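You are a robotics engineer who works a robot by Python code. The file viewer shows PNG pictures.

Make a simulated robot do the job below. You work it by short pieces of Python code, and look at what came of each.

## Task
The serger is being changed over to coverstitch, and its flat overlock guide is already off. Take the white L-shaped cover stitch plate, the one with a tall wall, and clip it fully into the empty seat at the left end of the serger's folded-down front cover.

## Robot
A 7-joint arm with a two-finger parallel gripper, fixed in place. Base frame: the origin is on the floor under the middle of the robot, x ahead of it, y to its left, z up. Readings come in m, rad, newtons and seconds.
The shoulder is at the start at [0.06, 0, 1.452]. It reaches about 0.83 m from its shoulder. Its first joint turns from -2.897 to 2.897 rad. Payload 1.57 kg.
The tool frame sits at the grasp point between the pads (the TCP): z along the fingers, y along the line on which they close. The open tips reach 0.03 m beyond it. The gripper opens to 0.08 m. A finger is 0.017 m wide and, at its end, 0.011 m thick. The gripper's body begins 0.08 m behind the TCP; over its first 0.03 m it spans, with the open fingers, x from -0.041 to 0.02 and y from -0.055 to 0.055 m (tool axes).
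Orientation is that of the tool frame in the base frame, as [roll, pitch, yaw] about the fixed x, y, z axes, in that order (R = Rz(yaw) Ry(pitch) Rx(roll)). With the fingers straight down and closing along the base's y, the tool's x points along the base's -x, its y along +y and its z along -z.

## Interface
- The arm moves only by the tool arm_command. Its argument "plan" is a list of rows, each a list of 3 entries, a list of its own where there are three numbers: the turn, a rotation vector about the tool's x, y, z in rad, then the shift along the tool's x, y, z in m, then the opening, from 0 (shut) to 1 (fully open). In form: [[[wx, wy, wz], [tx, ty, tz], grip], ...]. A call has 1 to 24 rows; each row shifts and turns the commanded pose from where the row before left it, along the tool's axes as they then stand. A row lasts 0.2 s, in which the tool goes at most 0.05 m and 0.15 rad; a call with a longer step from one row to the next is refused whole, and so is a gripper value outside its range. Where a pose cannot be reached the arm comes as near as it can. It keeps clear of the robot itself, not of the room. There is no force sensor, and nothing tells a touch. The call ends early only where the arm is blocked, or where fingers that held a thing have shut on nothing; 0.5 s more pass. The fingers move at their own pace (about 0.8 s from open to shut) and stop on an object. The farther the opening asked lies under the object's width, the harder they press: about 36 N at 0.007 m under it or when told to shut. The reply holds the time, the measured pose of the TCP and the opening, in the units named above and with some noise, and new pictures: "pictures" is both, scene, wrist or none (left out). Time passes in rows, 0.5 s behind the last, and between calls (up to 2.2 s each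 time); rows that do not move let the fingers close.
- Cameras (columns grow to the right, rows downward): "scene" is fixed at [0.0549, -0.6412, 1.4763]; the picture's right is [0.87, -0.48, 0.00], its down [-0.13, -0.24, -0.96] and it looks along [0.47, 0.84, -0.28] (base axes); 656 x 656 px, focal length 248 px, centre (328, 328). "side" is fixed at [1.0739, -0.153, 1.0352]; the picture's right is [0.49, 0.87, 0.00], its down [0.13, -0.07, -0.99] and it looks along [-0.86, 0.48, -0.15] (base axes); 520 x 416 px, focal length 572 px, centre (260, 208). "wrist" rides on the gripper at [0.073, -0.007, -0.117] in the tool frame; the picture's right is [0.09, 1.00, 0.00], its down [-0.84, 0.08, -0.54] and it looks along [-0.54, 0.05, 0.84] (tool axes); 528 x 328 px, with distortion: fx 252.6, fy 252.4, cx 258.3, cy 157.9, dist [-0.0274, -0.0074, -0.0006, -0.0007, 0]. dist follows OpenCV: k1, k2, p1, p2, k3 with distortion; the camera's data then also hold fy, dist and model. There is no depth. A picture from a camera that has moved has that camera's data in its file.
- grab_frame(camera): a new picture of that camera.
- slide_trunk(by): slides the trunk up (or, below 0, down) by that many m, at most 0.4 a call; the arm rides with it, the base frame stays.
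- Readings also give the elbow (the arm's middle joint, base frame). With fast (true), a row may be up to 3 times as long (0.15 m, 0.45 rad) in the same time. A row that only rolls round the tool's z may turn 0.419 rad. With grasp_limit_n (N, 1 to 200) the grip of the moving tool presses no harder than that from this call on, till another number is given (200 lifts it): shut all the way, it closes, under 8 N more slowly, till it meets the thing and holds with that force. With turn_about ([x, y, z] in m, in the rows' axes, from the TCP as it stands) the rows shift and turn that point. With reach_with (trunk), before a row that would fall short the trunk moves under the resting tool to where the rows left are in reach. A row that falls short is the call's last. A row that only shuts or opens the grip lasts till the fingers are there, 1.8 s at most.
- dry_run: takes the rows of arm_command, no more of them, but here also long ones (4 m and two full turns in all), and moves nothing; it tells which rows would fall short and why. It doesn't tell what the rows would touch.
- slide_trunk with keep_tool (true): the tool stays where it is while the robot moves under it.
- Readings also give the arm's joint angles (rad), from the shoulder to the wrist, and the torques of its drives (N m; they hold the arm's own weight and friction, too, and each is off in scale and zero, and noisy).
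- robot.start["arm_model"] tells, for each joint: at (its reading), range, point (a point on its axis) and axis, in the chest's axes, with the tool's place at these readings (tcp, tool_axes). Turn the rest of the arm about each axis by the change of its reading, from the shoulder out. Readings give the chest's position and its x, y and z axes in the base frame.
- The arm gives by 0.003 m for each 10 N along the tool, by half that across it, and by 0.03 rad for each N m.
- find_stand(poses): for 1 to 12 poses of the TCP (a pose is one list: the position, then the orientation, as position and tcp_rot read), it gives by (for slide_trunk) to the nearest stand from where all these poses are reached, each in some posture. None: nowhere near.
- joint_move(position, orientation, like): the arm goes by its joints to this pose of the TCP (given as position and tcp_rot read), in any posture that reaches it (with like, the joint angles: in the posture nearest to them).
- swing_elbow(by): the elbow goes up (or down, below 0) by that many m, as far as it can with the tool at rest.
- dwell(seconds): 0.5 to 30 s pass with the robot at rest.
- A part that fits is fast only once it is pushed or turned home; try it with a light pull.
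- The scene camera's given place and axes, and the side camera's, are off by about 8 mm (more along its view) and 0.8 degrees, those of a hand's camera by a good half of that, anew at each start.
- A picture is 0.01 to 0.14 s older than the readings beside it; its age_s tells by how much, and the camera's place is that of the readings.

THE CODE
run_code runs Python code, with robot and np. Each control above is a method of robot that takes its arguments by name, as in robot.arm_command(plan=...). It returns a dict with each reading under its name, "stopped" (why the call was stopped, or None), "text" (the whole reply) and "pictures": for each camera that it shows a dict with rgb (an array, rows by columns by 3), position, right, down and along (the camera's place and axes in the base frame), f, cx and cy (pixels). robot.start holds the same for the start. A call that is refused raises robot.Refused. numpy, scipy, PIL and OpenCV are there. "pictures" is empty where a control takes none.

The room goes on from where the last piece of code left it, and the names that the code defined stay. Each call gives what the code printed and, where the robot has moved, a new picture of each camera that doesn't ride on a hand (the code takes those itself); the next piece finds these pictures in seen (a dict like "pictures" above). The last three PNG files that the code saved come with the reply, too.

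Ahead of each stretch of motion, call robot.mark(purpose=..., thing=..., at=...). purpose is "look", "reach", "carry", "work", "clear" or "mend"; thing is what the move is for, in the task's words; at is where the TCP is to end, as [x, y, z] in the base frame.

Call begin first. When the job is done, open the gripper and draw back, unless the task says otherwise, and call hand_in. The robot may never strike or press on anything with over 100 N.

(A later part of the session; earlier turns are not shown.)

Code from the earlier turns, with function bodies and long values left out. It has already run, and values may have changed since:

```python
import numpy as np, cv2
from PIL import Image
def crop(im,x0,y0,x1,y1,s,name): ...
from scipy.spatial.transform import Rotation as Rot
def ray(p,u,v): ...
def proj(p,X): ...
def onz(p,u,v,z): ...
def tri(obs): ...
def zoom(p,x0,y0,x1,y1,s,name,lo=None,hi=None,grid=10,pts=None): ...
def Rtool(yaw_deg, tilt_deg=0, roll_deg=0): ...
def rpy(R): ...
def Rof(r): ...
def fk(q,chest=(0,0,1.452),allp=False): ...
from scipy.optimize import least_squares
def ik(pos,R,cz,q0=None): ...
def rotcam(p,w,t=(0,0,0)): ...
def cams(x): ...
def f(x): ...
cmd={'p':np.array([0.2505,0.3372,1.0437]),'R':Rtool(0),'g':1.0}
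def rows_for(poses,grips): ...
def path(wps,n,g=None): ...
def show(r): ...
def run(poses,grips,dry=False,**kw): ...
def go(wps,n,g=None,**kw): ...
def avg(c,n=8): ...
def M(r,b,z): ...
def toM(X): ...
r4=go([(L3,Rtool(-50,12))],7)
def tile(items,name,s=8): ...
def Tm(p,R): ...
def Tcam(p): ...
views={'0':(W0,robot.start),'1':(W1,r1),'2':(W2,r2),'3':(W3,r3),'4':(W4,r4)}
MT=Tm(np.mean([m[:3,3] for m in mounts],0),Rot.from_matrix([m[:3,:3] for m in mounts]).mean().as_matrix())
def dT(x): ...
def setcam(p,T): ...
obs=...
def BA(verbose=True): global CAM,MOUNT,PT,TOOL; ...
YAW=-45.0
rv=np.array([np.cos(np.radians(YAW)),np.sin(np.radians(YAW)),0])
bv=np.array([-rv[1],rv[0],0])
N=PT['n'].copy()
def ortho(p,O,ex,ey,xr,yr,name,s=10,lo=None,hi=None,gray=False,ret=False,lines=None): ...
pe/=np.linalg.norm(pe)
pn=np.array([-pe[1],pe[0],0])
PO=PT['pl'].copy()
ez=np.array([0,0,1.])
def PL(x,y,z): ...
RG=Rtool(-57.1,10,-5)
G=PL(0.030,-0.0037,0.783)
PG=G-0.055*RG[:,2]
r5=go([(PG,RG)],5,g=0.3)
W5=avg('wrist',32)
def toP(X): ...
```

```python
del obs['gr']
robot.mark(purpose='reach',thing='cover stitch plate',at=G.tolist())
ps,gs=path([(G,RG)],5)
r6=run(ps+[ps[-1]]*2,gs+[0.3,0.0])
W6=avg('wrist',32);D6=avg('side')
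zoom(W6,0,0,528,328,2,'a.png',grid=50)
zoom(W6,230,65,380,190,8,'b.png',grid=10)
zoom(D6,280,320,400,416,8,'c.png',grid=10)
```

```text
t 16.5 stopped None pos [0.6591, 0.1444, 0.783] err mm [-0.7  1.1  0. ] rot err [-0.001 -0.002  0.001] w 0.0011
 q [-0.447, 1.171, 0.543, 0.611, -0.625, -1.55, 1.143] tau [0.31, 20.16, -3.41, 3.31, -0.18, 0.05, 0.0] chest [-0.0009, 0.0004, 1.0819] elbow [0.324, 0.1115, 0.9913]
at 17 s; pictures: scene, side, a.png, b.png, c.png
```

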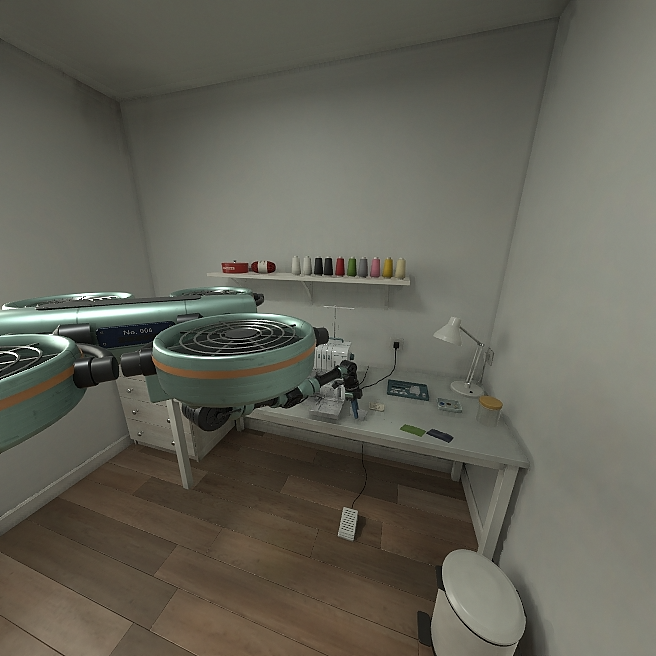

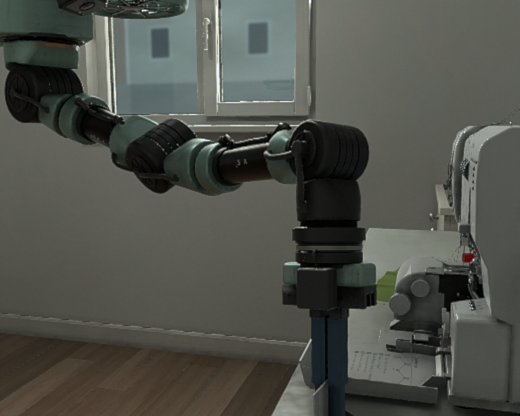

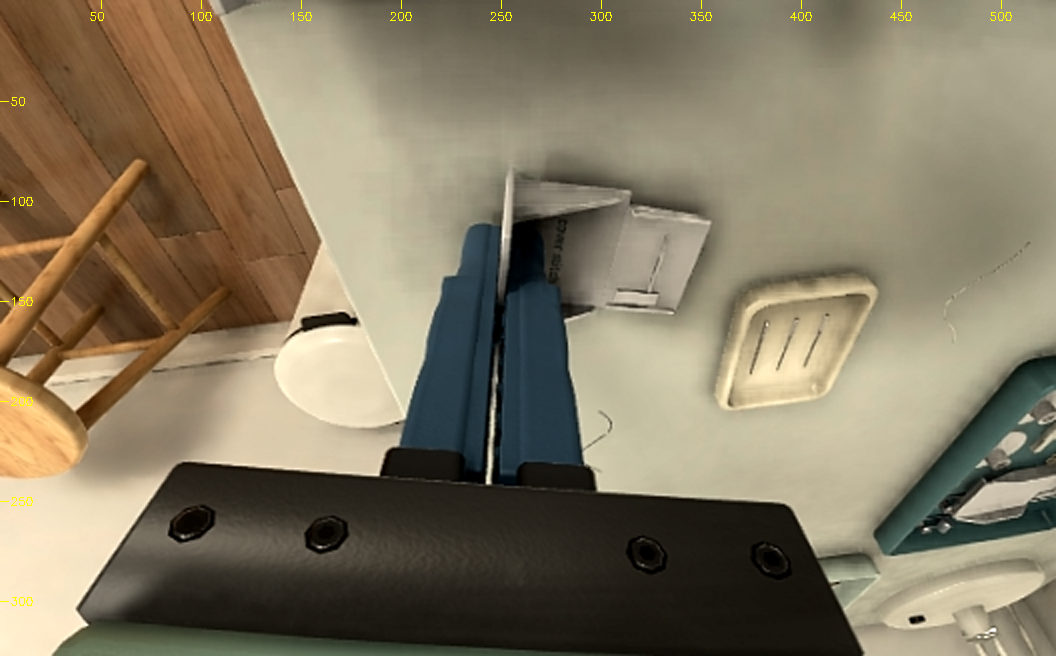

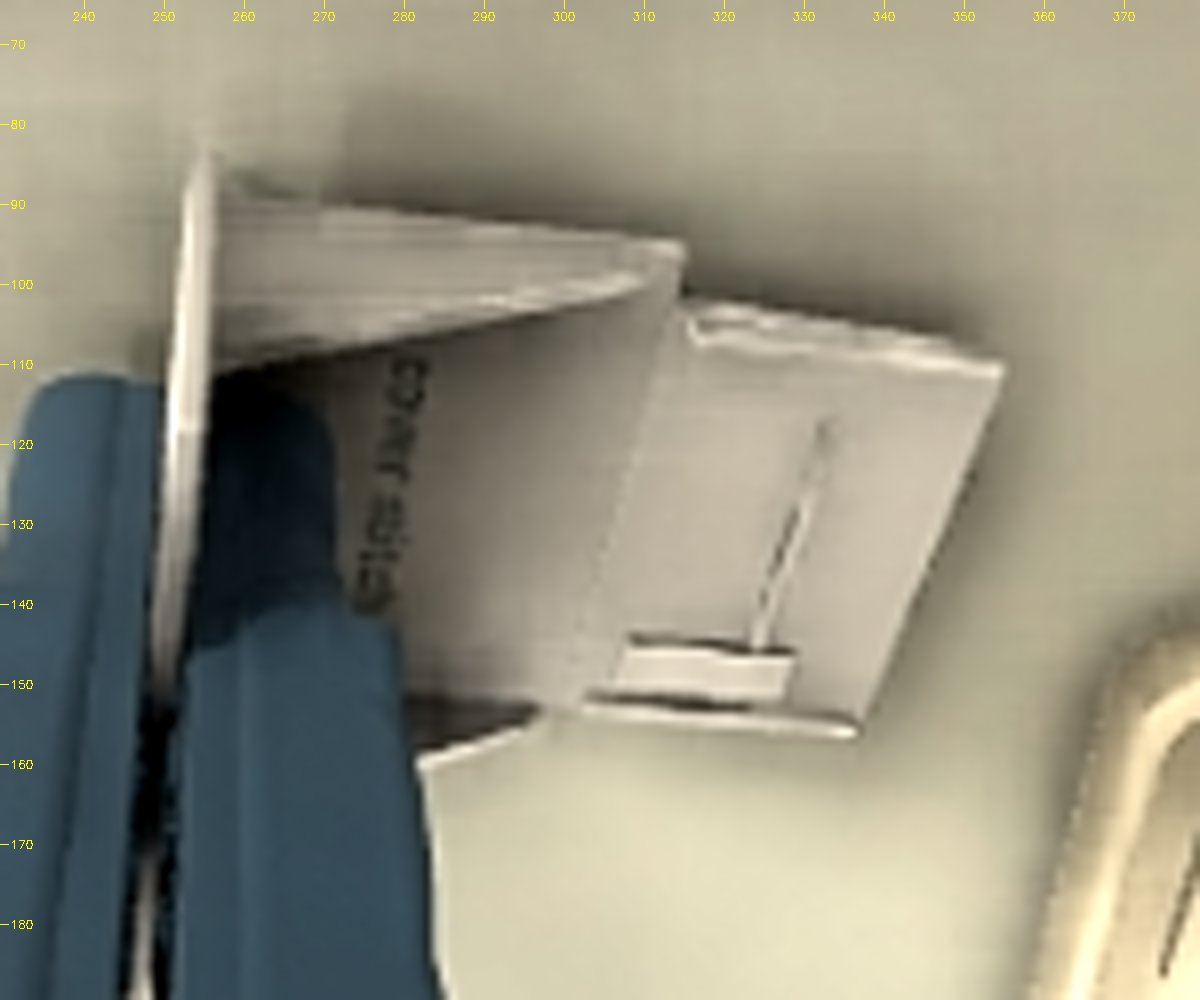

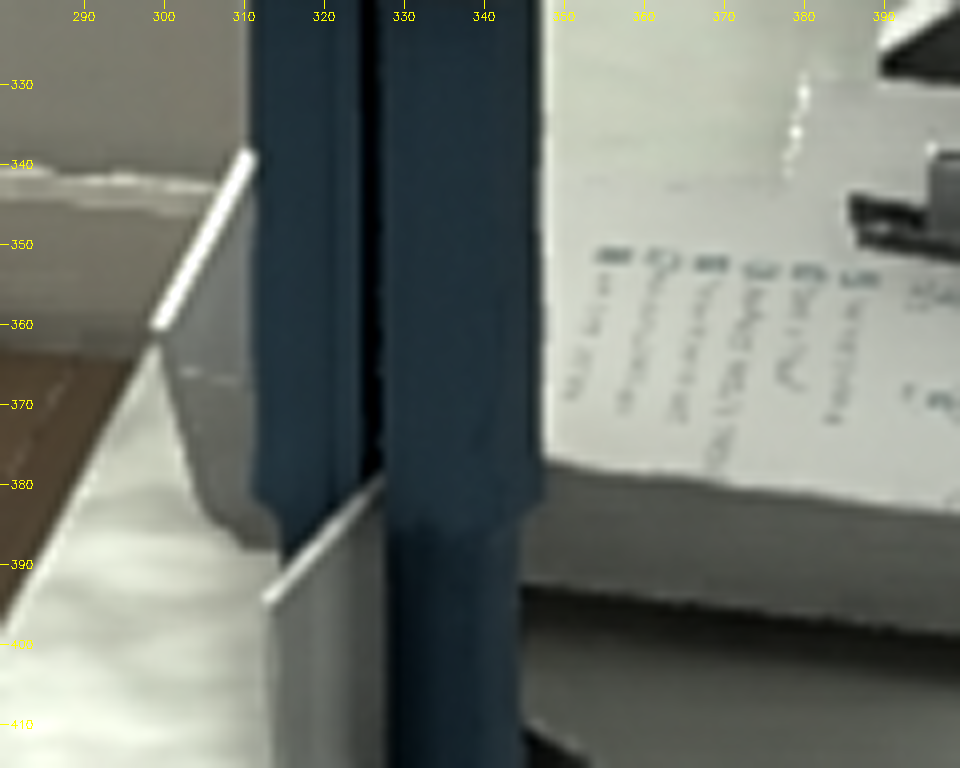

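```python
RS=Rtool(-45,10,0)
H=M(-0.032,-0.035,0.803)
wps=[(G+[-0.006,0.002,0.03],Rtool(-55.5,10,-4.6)),(M(0.17,-0.034,0.842),Rtool(-51,10,-3)),(M(0.02,-0.035,0.842),RS),(M(-0.026,-0.035,0.825),RS),(H,RS)]
ps,gs=path(wps,18)
print(np.array([toM(p) for p,R in ps]))
run(ps,gs,dry=True)
robot.mark(purpose='carry',thing='cover stitch plate',at=H.tolist())
r7=run(ps,gs)
W7=avg('wrist',32);D7=avg('side',24)
zoom(W7,0,0,528,328,2,'a.png',grid=50)
zoom(W7,230,65,400,210,7,'b.png',grid=10)
zoom(D7,330,270,450,365,10,'c.png',grid=10)
```

```text
[[ 0.2301 -0.0293  0.7928]
 [ 0.2279 -0.0304  0.8049]
 [ 0.2237 -0.0321  0.8159]
 [ 0.2123 -0.0333  0.8268]
 [ 0.1934 -0.0337  0.8368]
 [ 0.172  -0.0339  0.8419]
 [ 0.1515 -0.0344  0.842 ]
 [ 0.1295 -0.0347  0.842 ]
 [ 0.1065 -0.0349  0.842 ]
 [ 0.0832 -0.035   0.842 ]
 [ 0.0604 -0.035   0.842 ]
 [ 0.0387 -0.035   0.842 ]
 [ 0.0188 -0.035   0.842 ]
 [-0.0016 -0.035   0.8384]
 [-0.0184 -0.035   0.8313]
 [-0.0269 -0.035   0.8236]
 [-0.0307 -0.035   0.8129]
 [-0.032  -0.035   0.803 ]]
every row is in reach
t 20.6 stopped None pos [0.4685, 0.3247, 0.8013] err mm [-1.  -0.1 -1.7] rot err [ 0.001 -0.     0.001] w 0.0011
 q [-1.138, 0.946, 0.709, 1.25, -0.785, -1.911, 1.122] tau [0.23, 16.96, -5.07, 2.92, -0.15, 0.01, 0.03] chest [-0.0009, 0.0004, 1.0821] elbow [0.1848, 0.2264, 0.9248]
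at 21 s; pictures: scene, side, a.png, b.png, c.png
```

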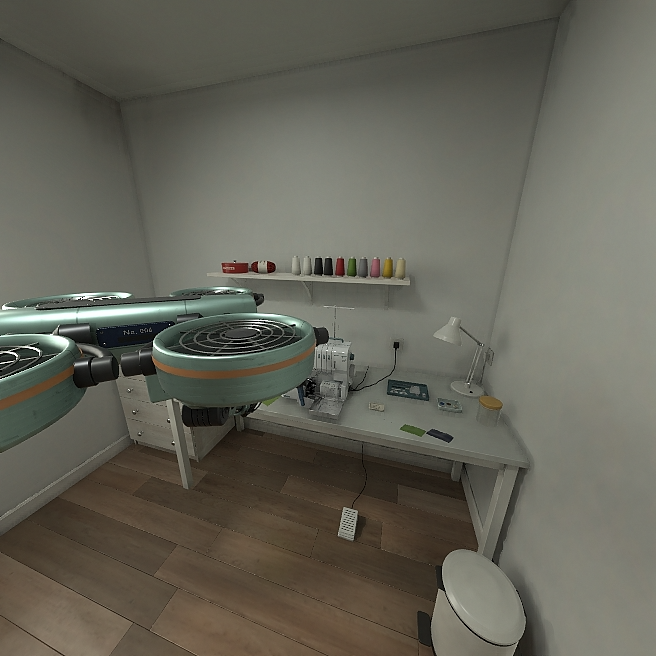

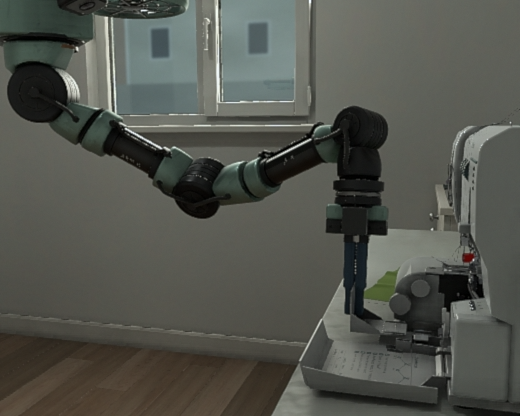

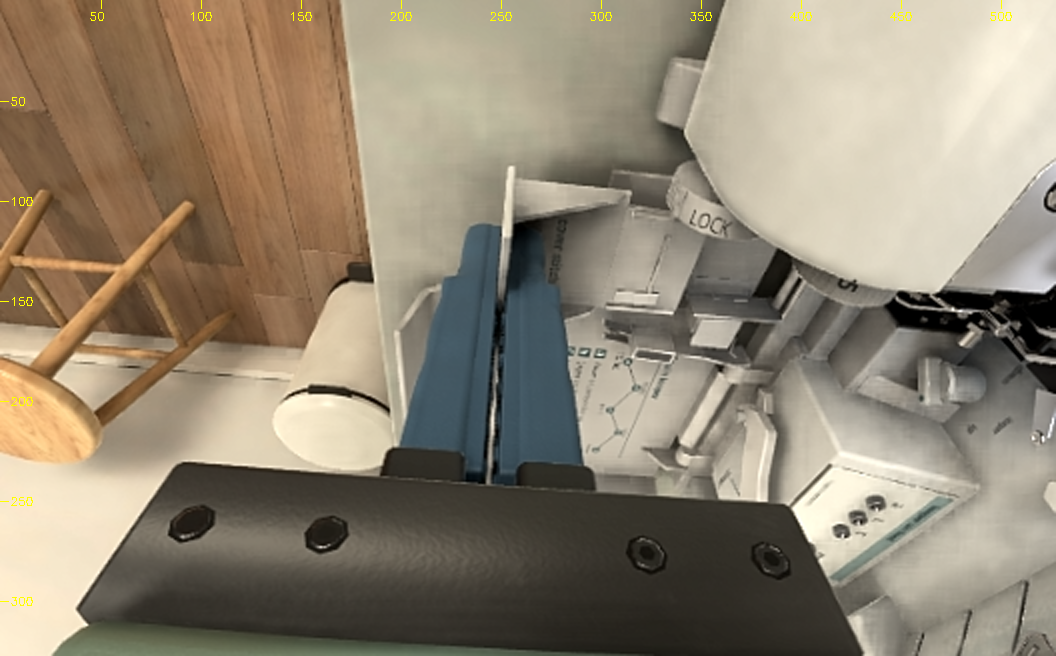

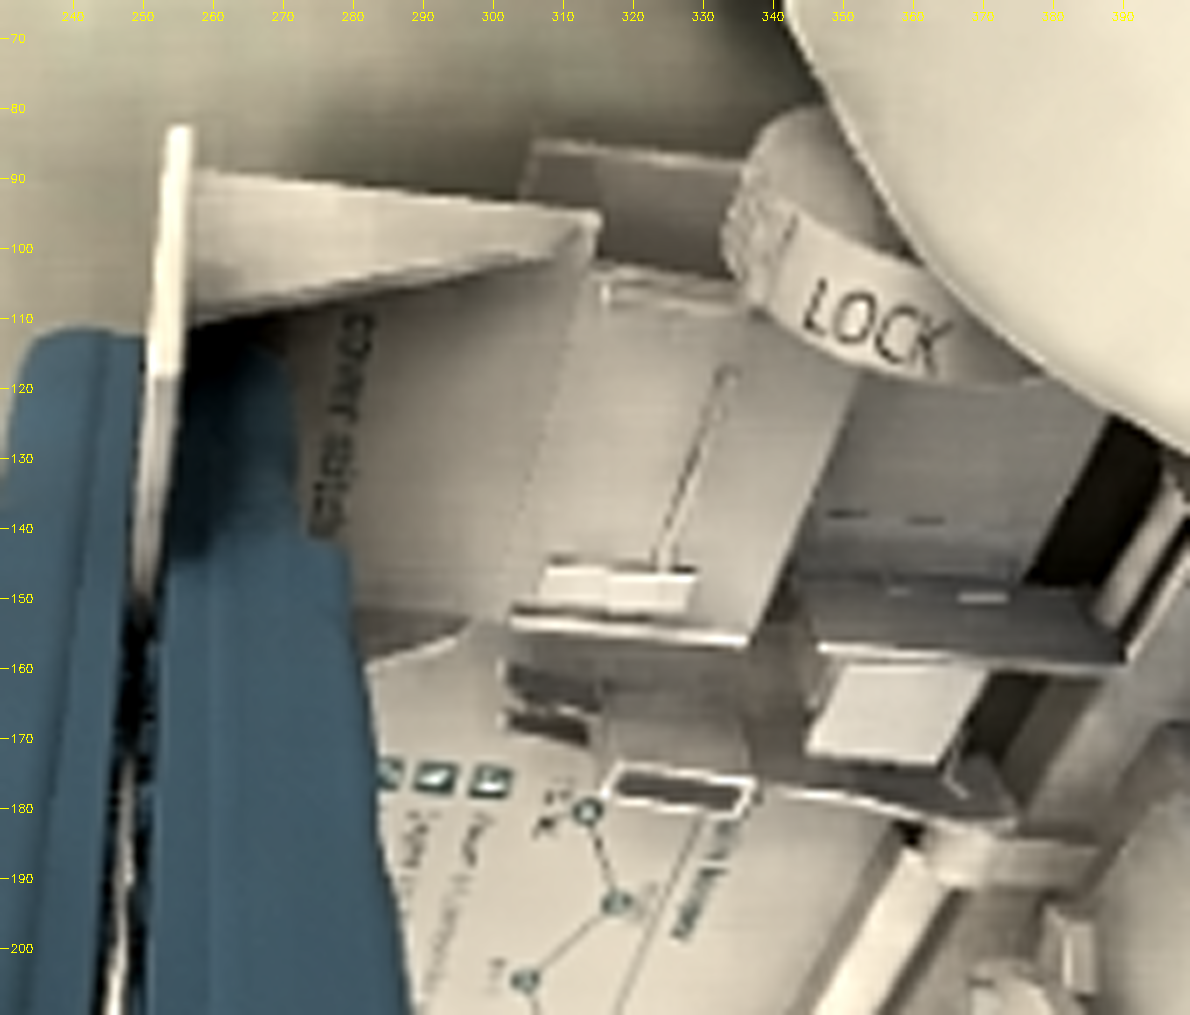

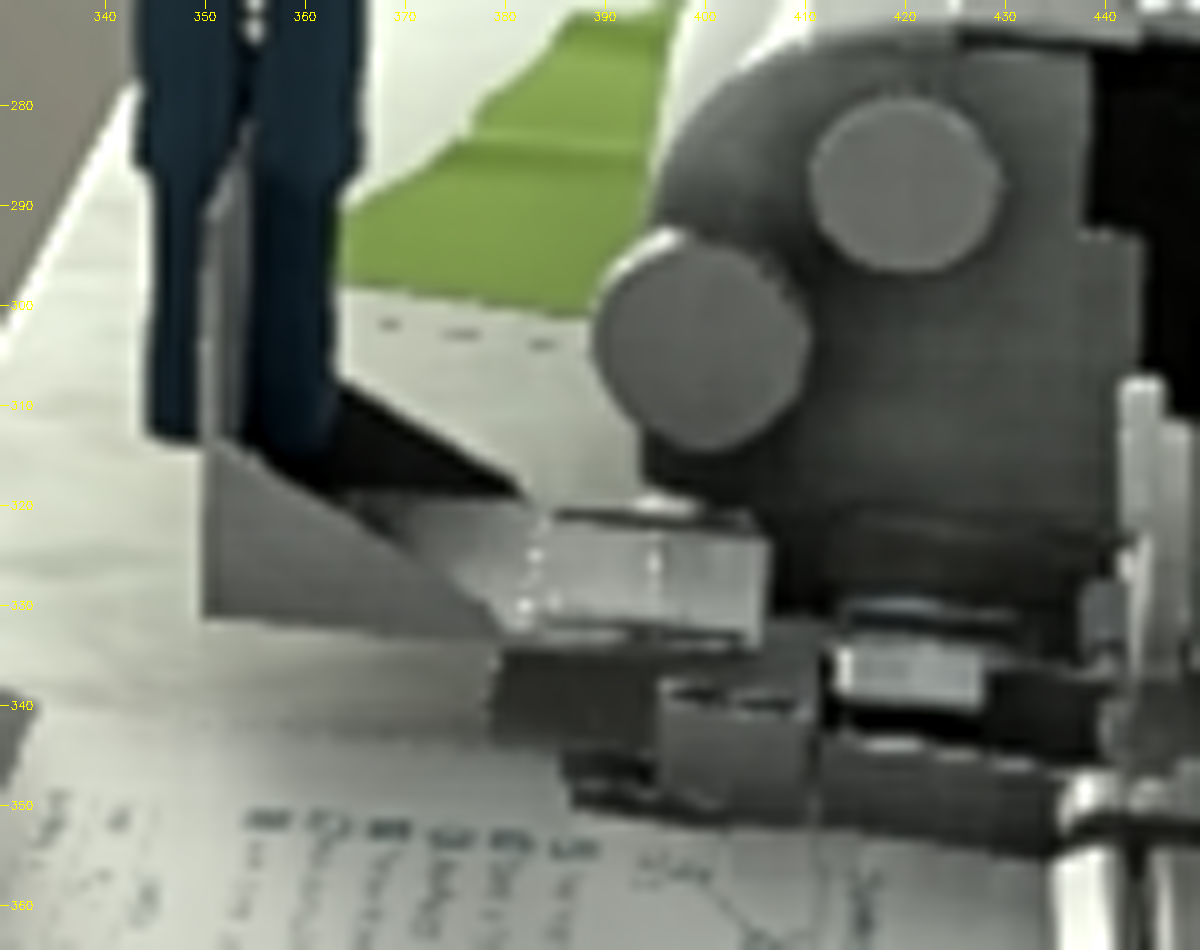

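```python
zoom(W7,330,120,400,180,16,'a.png',grid=5)
zoom(W7,275,165,345,235,14,'b.png',grid=5)
zoom(W6,295,88,362,162,15,'c.png',grid=5,lo=np.percentile(W6['f32'][88:162,295:362],3))
```

```text
at 21 s; pictures: a.png, b.png, c.png
```

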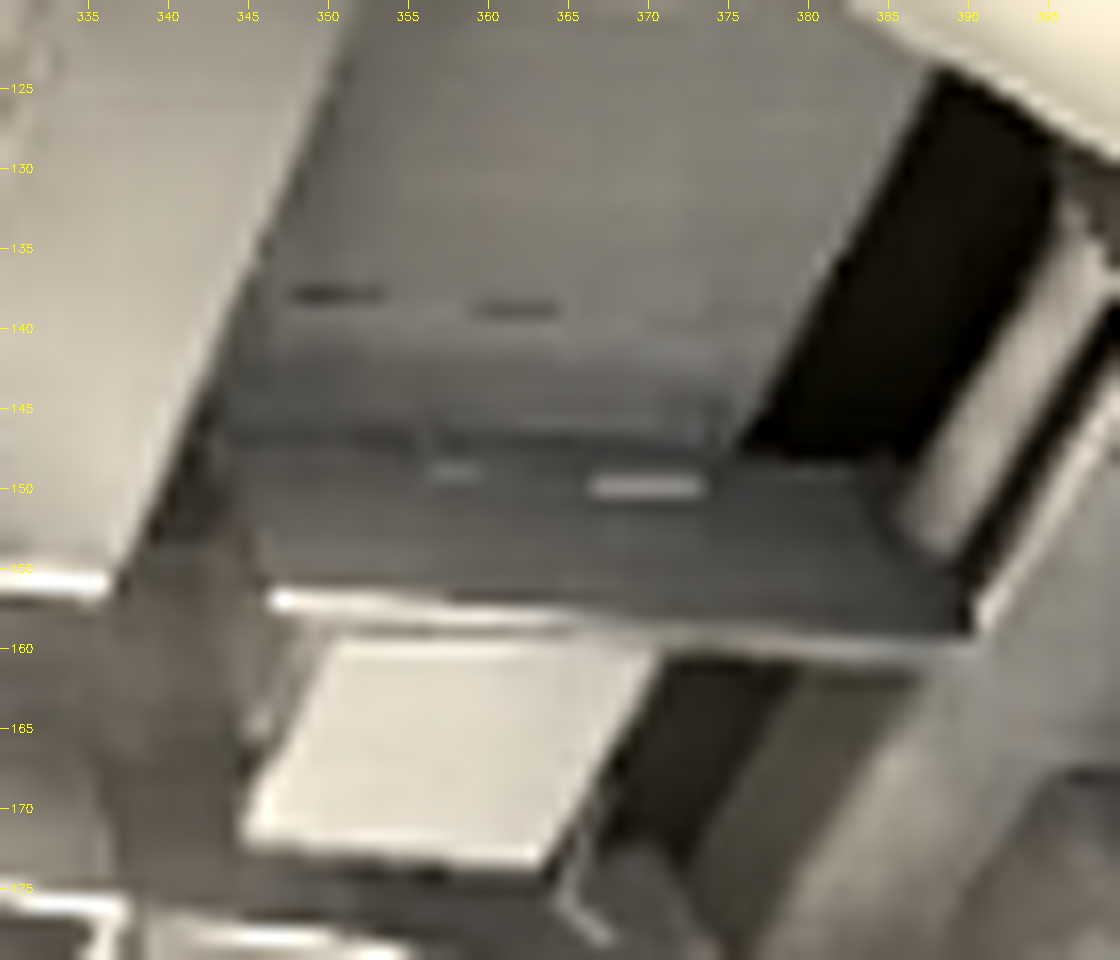

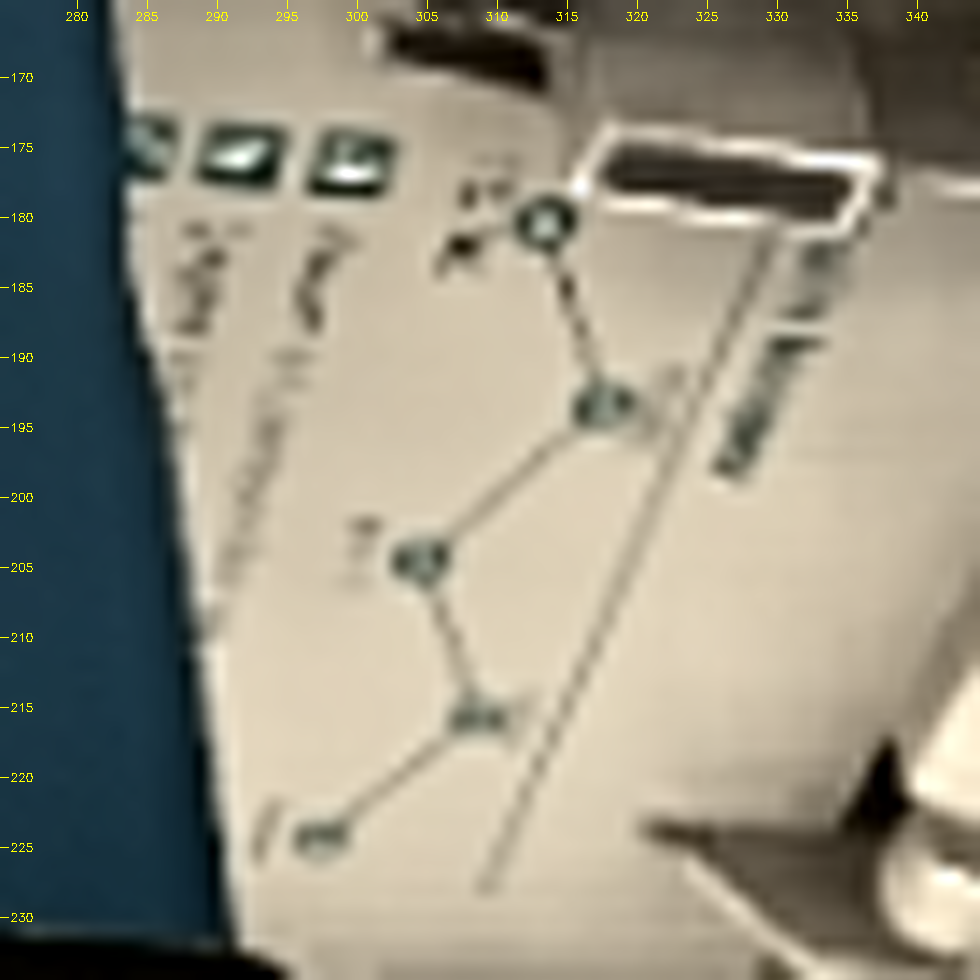

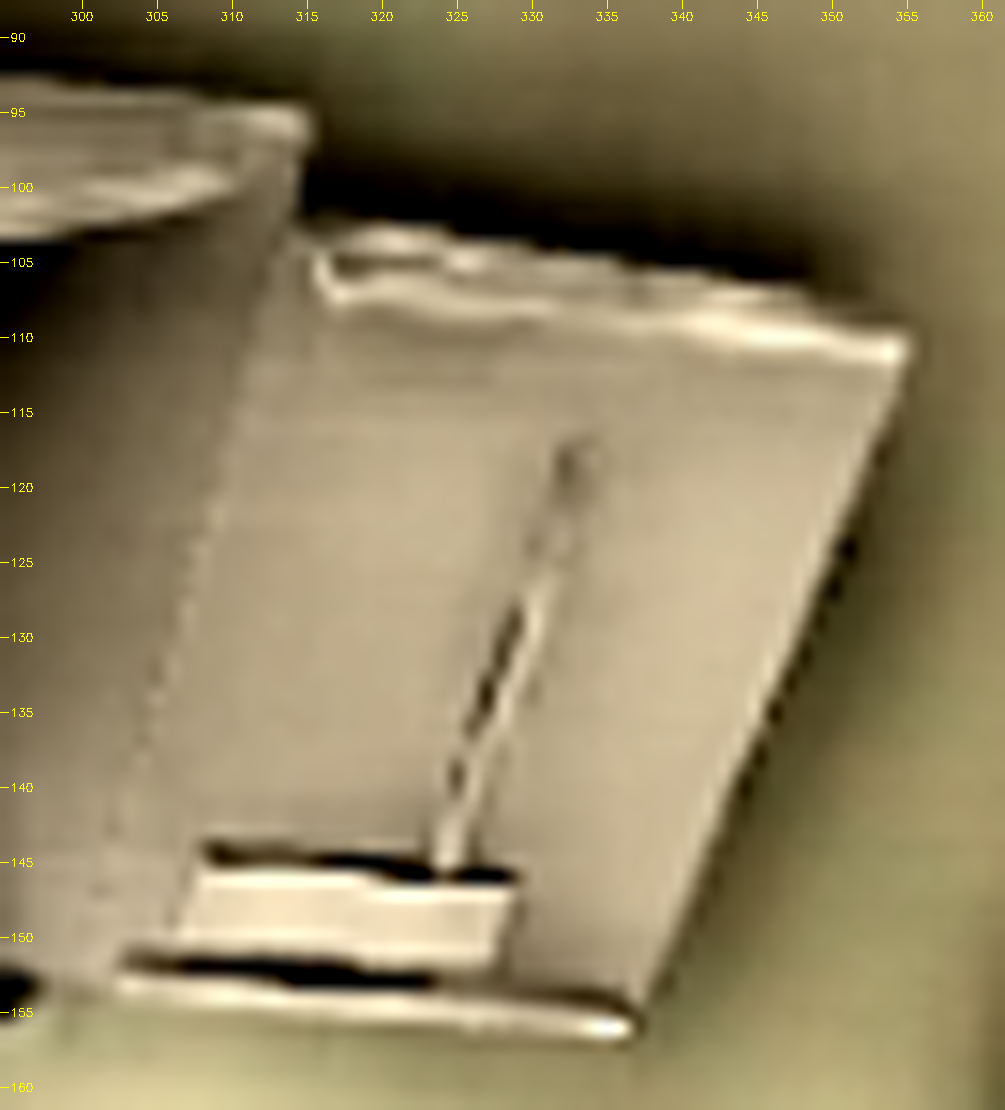

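```python
views['7']=(W7,r7)
for n,uv in {'c1':(313.4,180.4),'c2':(317.7,193.6),'c3':(304.5,204.5),'c4':(308.7,215.8),'c5':(297.4,224.3),'a':(299.5,176.2),'le':(309.1,228),'n2':(306,84.7)}.items(): obs[n]['7']=uv
obs.update({'wt':{'3':(338,91.5),'7':(346.3,157),'2':(346.5,142.5)},'b1':{'3':(338.3,111.3),'7':(344.5,171.8),'D':(413,338.7)},'b2':{'3':(357.3,113.4),'7':(363.3,173.7),'D':(427.5,340)},
 'wb':{'3':(367.5,87.7),'7':(375.7,147.7),'2':(368.3,139.5)},'pk':{'3':(309.3,121.5),'7':(315.3,178.7)}})
BA(False)
for n in PT:
    if n in ['pl','pr','trf','trn','step','txt']: print(n,np.round(toP(PT[n])*1e3,1))
    else: print(n,np.round(toM(PT[n])*1e3,1),{c:np.round(proj(CAM[c],PT[n])[0]-uv,1).tolist() for c,uv in obs[n].items()})
print('tool',toM(TOOL['7'][:3,3]),Rot.from_matrix(RS.T@TOOL['7'][:3,:3]).as_rotvec())
# plate model and pose in the hand, jointly
ZT=0.7405
pobs={'pl':{'4':(257.5,136.7),'5':(262,80.8),'D':(343.8,367.7),'h':(252.7,118.3)},
'pr':{'4':(243.5,185.5),'5':(254.3,156.3),'D':(318.3,395.3),'hD':(350.3,290.8)},
'trf':{'4':(305,159.7),'5':(321.3,121.2),'h':(336.6,156.1)},'trn':{'4':(283,155.7),'5':(294.3,120.3),'h':(302.3,153.1)},
'step':{'4':(293.6,120.5),'5':(302.5,71.3),'h':(315.3,95)},'tlf':{'5':(333.3,81.5),'h':(355,110.8),'hD':(404.7,320.5)},'tln':{'5':(303.5,79.8),'h':(316.6,107.1),'hD':(384.7,319.8)},
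'bl1':{'5':(298.2,112.7),'h':(307.8,145.4)},'bl2':{'5':(314.7,113.8),'h':(328.8,146.8)},'br':{'hD':(349.7,331.2)}}
pn_=list(pobs)
init={'pl':(0,0,55),'pr':(65,0,55),'trf':(62,68,6),'trn':(62,42,6),'step':(14,40,3),'tlf':(20,68,6),'tln':(20,42,6),'bl1':(53,44,5),'bl2':(53,60,5),'br':(65,-1.2,0)}
Tp0=Tm(PO+ZT*ez,np.stack([pe,pn,ez],1))
Ts0=Tm(M(-0.062,-0.035,0.76),np.stack([rv,bv,ez],1))
def f(x):
    Ts=Ts0@dT(x[:6]);X=dict(zip(pn_,x[6:].reshape(-1,3)));r=[]
    for n in pn_:
        for c,uv in pobs[n].items():
            T,cam=(Ts,CAM['7']) if c=='h' else (Ts,CAM['D']) if c=='hD' else (Tp0,CAM[c])
            r.append((proj(cam,(T@np.r_[X[n],1])[:3])[0]-uv)/0.45)
    r.append(np.array([X['trf'][2]-X['trn'][2],X['trf'][2]-X['tlf'][2],X['trf'][2]-X['tln'][2],X['bl1'][2]-X['bl2'][2],X['pl'][2]-X['pr'][2]])/0.0002)
    r.append((X['br']-X['pr']-[0,-0.0012,-0.055])/[0.0003,0.0005,0.003])
    r.append(np.array([Ts[:3,0]@TOOL['7'][:3,1],Ts[:3,2]@TOOL['7'][:3,1]])/0.006)
    return np.concatenate(r)
s=least_squares(f,np.r_[np.zeros(6),np.array([init[n] for n in pn_]).ravel()*1e-3],x_scale=0.001,loss='soft_l1')
print('plate pose',s.x[:6]);PM=dict(zip(pn_,s.x[6:].reshape(-1,3)));Ts=Ts0@dT(s.x[:6])
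for n in pn_: print(n,np.round(PM[n]*1e3,1),np.round(toM((Ts@np.r_[PM[n],1])[:3])*1e3,1))
print(np.round(s.fun,1)); print('sd',np.sqrt(np.diag(np.linalg.inv(s.jac.T@s.jac)))[:6])
TPH=np.linalg.inv(TOOL['7'])@Ts
ortho(CAM['7'],M(0,0,0.7488),rv,bv,(-60,30),(-10,80),'a.png',lo=3,s=12)
ortho(CAM['3'],M(0,0,0.7488),rv,bv,(-52,14),(34,76),'b.png',lo=22,hi=93,s=18)
```

```text
c1 [ 47.8  28.3 749. ] {'3': [0.1, 0.2], '2': [-0.0, 0.0], '0': [0.3, 0.0], 'D': [-0.6, 0.0], '7': [0.1, -0.1]}
c2 [ 66.4  37.  749.5] {'2': [-0.0, -0.1], '0': [-0.1, 0.1], 'D': [0.3, -0.1], '7': [-0.2, 0.0]}
c3 [ 86.2  28.3 749. ] {'3': [0.1, 0.0], '2': [-0.1, 0.1], '0': [0.1, 0.1], 'D': [-0.2, 0.0], '7': [0.1, -0.1]}
c4 [105.5  37.  749.5] {'3': [0.2, 0.0], '2': [0.0, 0.1], '0': [0.1, -0.2], 'D': [-0.0, -0.0], '7': [-0.2, -0.1]}
c5 [124.   28.1 749.4] {'3': [0.0, 0.1], '2': [-0.0, -0.0], '0': [0.2, 0.3], '4': [0.0, 0.0], '7': [-0.2, -0.1]}
f [ 44.1 -23.1 748.7] {'3': [0.2, -0.0], '2': [-0.0, 0.0], 'D': [-0.1, -0.1], '0': [-0.2, -0.2]}
a [ 43.9  14.2 748.9] {'3': [-0.1, -0.0], '2': [-0.0, 0.0], 'D': [-0.3, 0.1], '0': [0.2, 0.2], '7': [0.2, 0.0]}
le [130.9  43.8 748.9] {'3': [-0.1, -0.1], '2': [-0.3, 0.2], '4': [0.2, -0.0], '7': [0.0, -0.1]}
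rr [151.7  70.4 762.6] {'3': [-0.1, -0.0], '4': [0.1, 0.1], 'D': [-0.0, -0.0], '0': [0.2, -0.3]}
fr [152.4 -72.6 775.7] {'3': [-0.3, 0.0], '4': [0.1, -0.2], '2': [-0.2, 0.5], 'D': [0.1, 0.3], '0': [0.1, 0.3]}
fl [ 11.9 -72.9 776.7] {'3': [-0.1, 0.1], '2': [0.6, -0.1], 'D': [-0.7, -0.0]}
n [ -0.1   0.2 746.6] {'3': [-0.2, 0.1], '2': [0.1, -0.4], '0': [-0.7, 0.4], 'D': [0.3, -0.0]}
n2 [-46.7  -0.5 748. ] {'3': [0.2, -0.4], '2': [0.5, -0.0], '0': [-0.5, -0.3], 'D': [-0.1, 0.3], '7': [-0.3, 0.6]}
k1 [140.7 -46.2 752.2] {'3': [0.3, -0.1], '4': [-0.2, 0.0], '2': [0.1, 0.0]}
k2 [140.8 -34.7 751.3] {'3': [0.1, 0.1], '4': [-0.2, 0.0], '2': [0.1, -0.2]}
cloth [-214.4  -55.9  741. ] {'D': [0.1, -0.0], '0': [-0.1, -0.1]}
pl [ -0.2   0.1 795.5]
pr [ 65.1   0.3 795.8]
trf [ 62.2  68.7 746.1]
trn [ 63.6  42.4 744.4]
step [ 15.2  39.6 741.9]
txt [ 54.8  19.9 742.6]
wt [  2.9  41.7 762.8] {'3': [0.1, 0.0], '7': [-0.0, 0.0], '2': [-0.1, -0.1]}
b1 [ 19.1  45.7 763.2] {'3': [-0.3, -0.0], '7': [-0.0, -0.0], 'D': [0.9, -0.1]}
b2 [ 19.5  62.1 763.2] {'3': [-0.0, -0.0], '7': [-0.0, 0.0], 'D': [0.1, -0.0]}
wb [  1.6  70.1 749.2] {'3': [-0.1, 0.0], '7': [0.2, 0.0], '2': [-0.0, -0.1]}
pk [ 30.2  23.7 763.3] {'3': [-0.2, 0.0], '7': [0.2, -0.0]}
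tool [-0.0323 -0.0357  0.8021] [ 0.0009 -0.0002  0.0013]
plate pose [ 0.0028  0.0124 -0.0026  0.0004 -0.0008  0.    ]
pl [-0.2  0.1 55.1] [-61.1 -35.9 815.1]
pr [65.1  0.3 55.2] [  4.2 -35.9 814.4]
trf [62.8 69.1  4.8] [  1.5  33.1 764.2]
trn [63.  42.   4.8] [  1.6   6.  764.1]
step [15.  40.4  0.6] [-46.5   4.5 760.6]
tlf [20.8 68.5  4.8] [-40.5  32.6 764.8]
tln [21.1 42.1  4.7] [-40.3   6.2 764.6]
bl1 [54.1 44.   5.3] [ -7.3   8.  764.8]
bl2 [54.  60.1  5.3] [ -7.4  24.1 764.8]
br [65.1 -0.7 -0.2] [  3.5 -36.7 759.1]
[-0.  -0.1  0.4  0.2 -0.4 -0.5 -0.1 -0.1 -0.2  0.5 -0.4 -0.5  0.2  0.4
  1.2 -0.   0.2 -0.  -0.   0.3 -0.1 -0.2 -0.9  0.1  0.1 -0.   0.4 -0.1
  1.5 -0.3 -0.6 -0.7 -0.1  1.  -0.4  0.1  0.3 -0.2  0.   0.7  0.3  0.4
 -0.4 -0.2  0.4 -1.2  0.2  0.6 -0.1 -0.5  0.1 -0.5 -0.1  0.4 -0.6 -0.
  0.  -0.2  0.3  0.  -0.2 -0.   0.5 -0.1 -0.2 -0.6]
sd [0.0046 0.0061 0.0044 0.0005 0.0003 0.0006]
at 21 s; pictures: a.png, b.png
```

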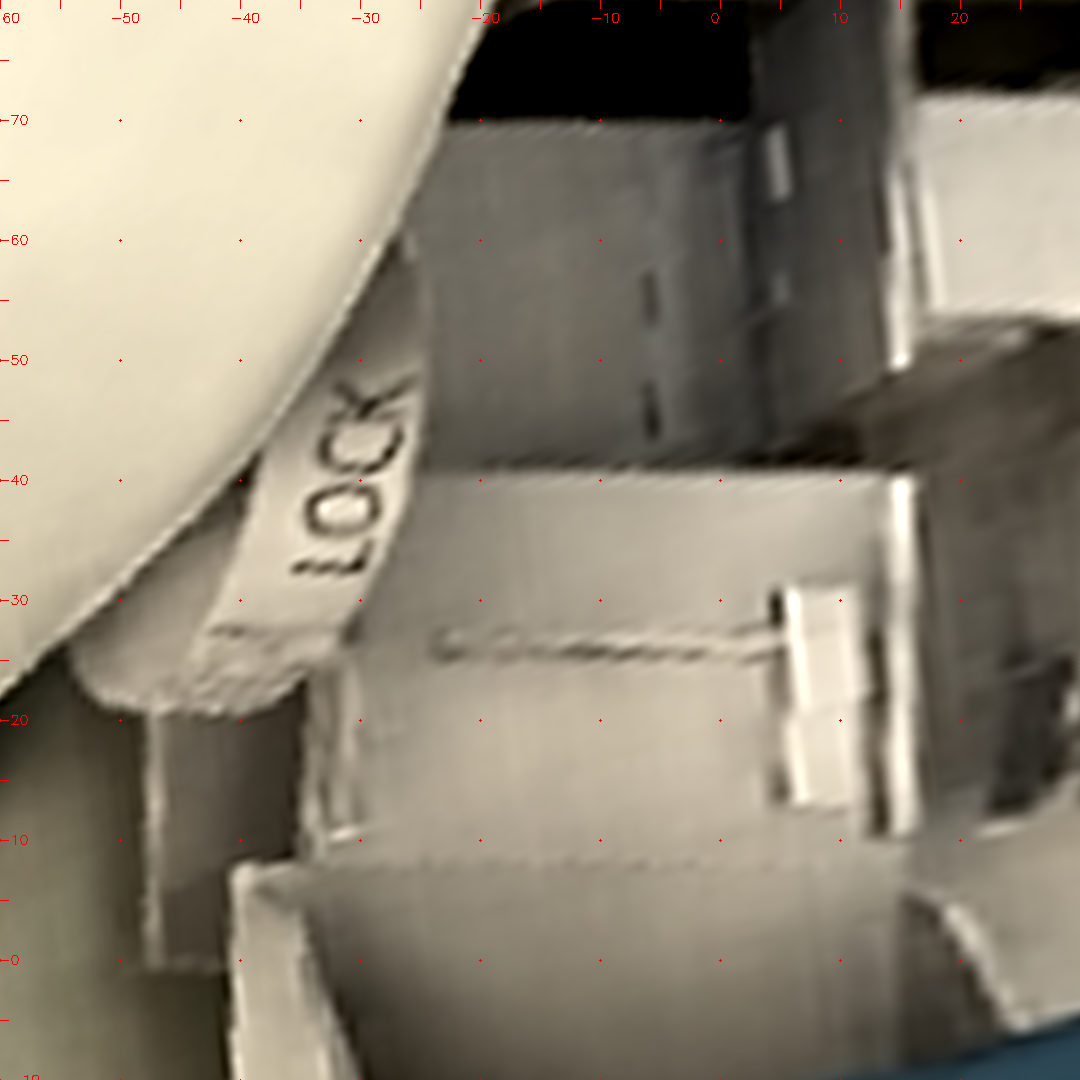

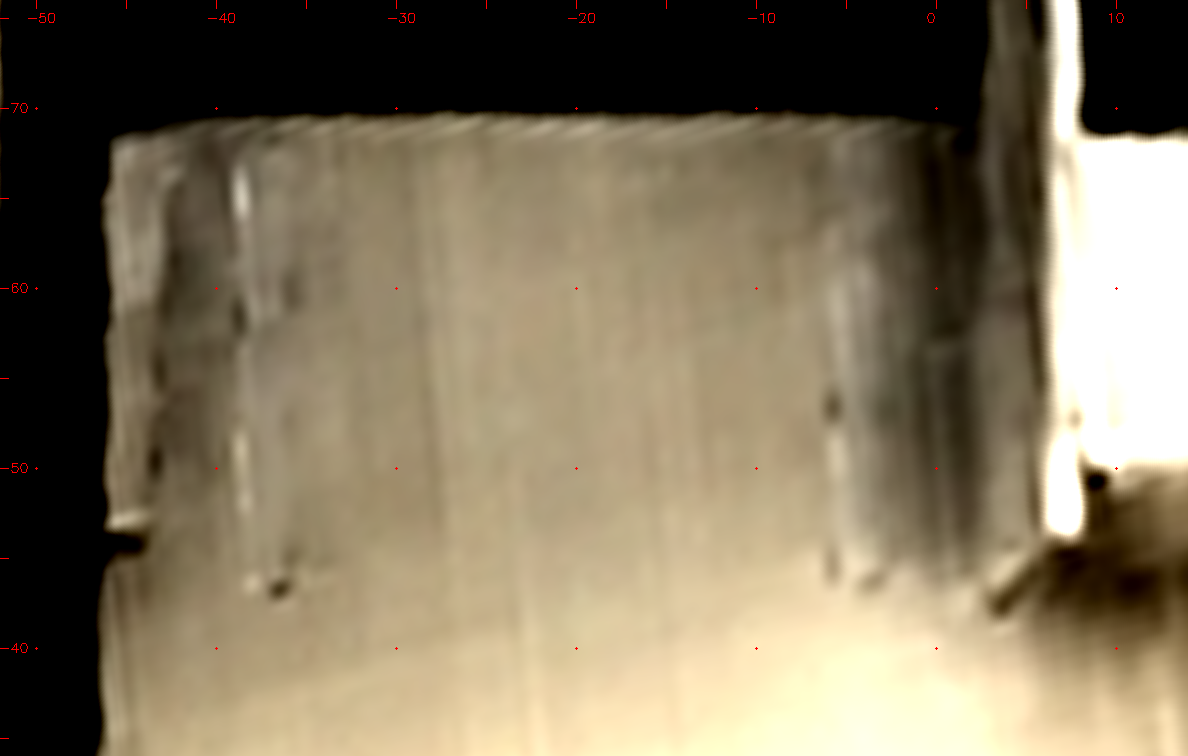

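```python
RS2=Rtool(-44.95,10.45,0)
A=M(-0.0338,-0.030,0.7924)
robot.mark(purpose='carry',thing='cover stitch plate',at=A.tolist())
r8=go([(A,RS2)],4)
W8=avg('wrist',24);D8=avg('side',24)
def gray(p): return p['f32'].mean(2).astype(np.float32)
def locate(W,ref='7',names=('c1','c2','c3','c4','c5','a','b1','b2','pk','wb','fl'),verbose=True):
    # tool pose from marks tracked from a calibrated view
    T0=Tcam(W)@np.linalg.inv(MT);cam=setcam(W,T0@MOUNT);g0=gray(views[ref][0]);g=gray(W);O=[]
    for n in names:
        X=PT[n];uv=proj(cam,X)[0];h=6;u0,v0=int(round(uv[0])),int(round(uv[1]))
        uu,vv=np.meshgrid(np.arange(-h,h+1)+uv[0],np.arange(-h,h+1)+uv[1])
        Xs=np.array([onz(cam,a,b,X[2]) for a,b in zip(uu.ravel(),vv.ravel())]);m=proj(CAM[ref],Xs).reshape(*uu.shape,2).astype(np.float32)
        t=cv2.remap(g0,m[...,0],m[...,1],cv2.INTER_CUBIC);best=(-2,0,0)
        for du in np.arange(-3,3.01,0.125):
            for dv in np.arange(-3,3.01,0.125):
                q=cv2.remap(g,(uu+du).astype(np.float32),(vv+dv).astype(np.float32),cv2.INTER_CUBIC);c=np.corrcoef(q.ravel(),t.ravel())[0,1]
                if c>best[0]:best=(c,du,dv)
        if best[0]>0.8:O.append((X,uv+best[1:]))
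        if verbose: print(n,np.round(best,2),end='; ')
    def f(x):
        c=setcam(W,T0@dT(x)@MOUNT);return np.concatenate([x/np.repeat([0.0015,0.0007],3)]+[(proj(c,X)[0]-uv)/0.35 for X,uv in O])
    s=least_squares(f,np.zeros(6),x_scale=0.001,loss='soft_l1');T=T0@dT(s.x)
    print('\ntool',np.round(toM(T[:3,3])*1e3,1),'raw',np.round(toM(T0[:3,3])*1e3,1),'cmd',np.round(toM(cmd['p'])*1e3,1),Rot.from_matrix(cmd['R'].T@T[:3,:3]).as_rotvec())
    for n in ['tlf','trf','tln','trn','br']: print(n,np.round(toM((T@TPH@np.r_[PM[n],1])[:3])*1e3,1),end=' ')
    print();return T,setcam(W,T@MOUNT)
T8,C8=locate(W8)
zoom(W8,230,65,400,210,7,'b.png',grid=10)
zoom(D8,330,270,450,365,10,'c.png',grid=10)
ortho(C8,M(0,0,0.7488),rv,bv,(-60,30),(-10,80),'a.png',lo=3,s=12)
```

```text
t 21.7 stopped None pos [0.4722, 0.3296, 0.792] err mm [ 0.4 -0.  -0.4] rot err [ 0.001 -0.002  0.003] w 0.0011
 q [-1.131, 0.949, 0.707, 1.197, -0.782, -1.873, 1.152] tau [0.27, 16.71, -4.86, 3.31, -0.17, 0.01, 0.04] chest [-0.0009, 0.0004, 1.0821] elbow [0.1869, 0.226, 0.9309]
c1 [0.77 1.25 0.  ]; c2 [ 0.94  1.12 -0.25]; c3 [ 0.95  1.25 -0.12]; c4 [ 0.94  1.12 -0.12]; c5 [0.26 2.   3.  ]; a [ 0.9   1.38 -0.25]; b1 [ 0.96  1.62 -0.38]; b2 [ 0.98  1.88 -0.25]; pk [ 0.76  2.   -0.62]; wb [ 0.91  1.75 -0.5 ]; fl [ 0.87  1.75 -0.5 ]; 
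tool [-34.1 -29.1 791.9] raw [-34.6 -27.9 791.8] cmd [-33.8 -30.  792.4] [-0.0009  0.0006  0.0031]
tlf [-42.   39.3 754.6] trf [  0.   39.7 754.4] tln [-41.8  12.9 754.4] trn [  0.1  12.6 754.2] br [  2.1 -30.  749.1]
at 22 s; pictures: scene, side, b.png, c.png, a.png
```

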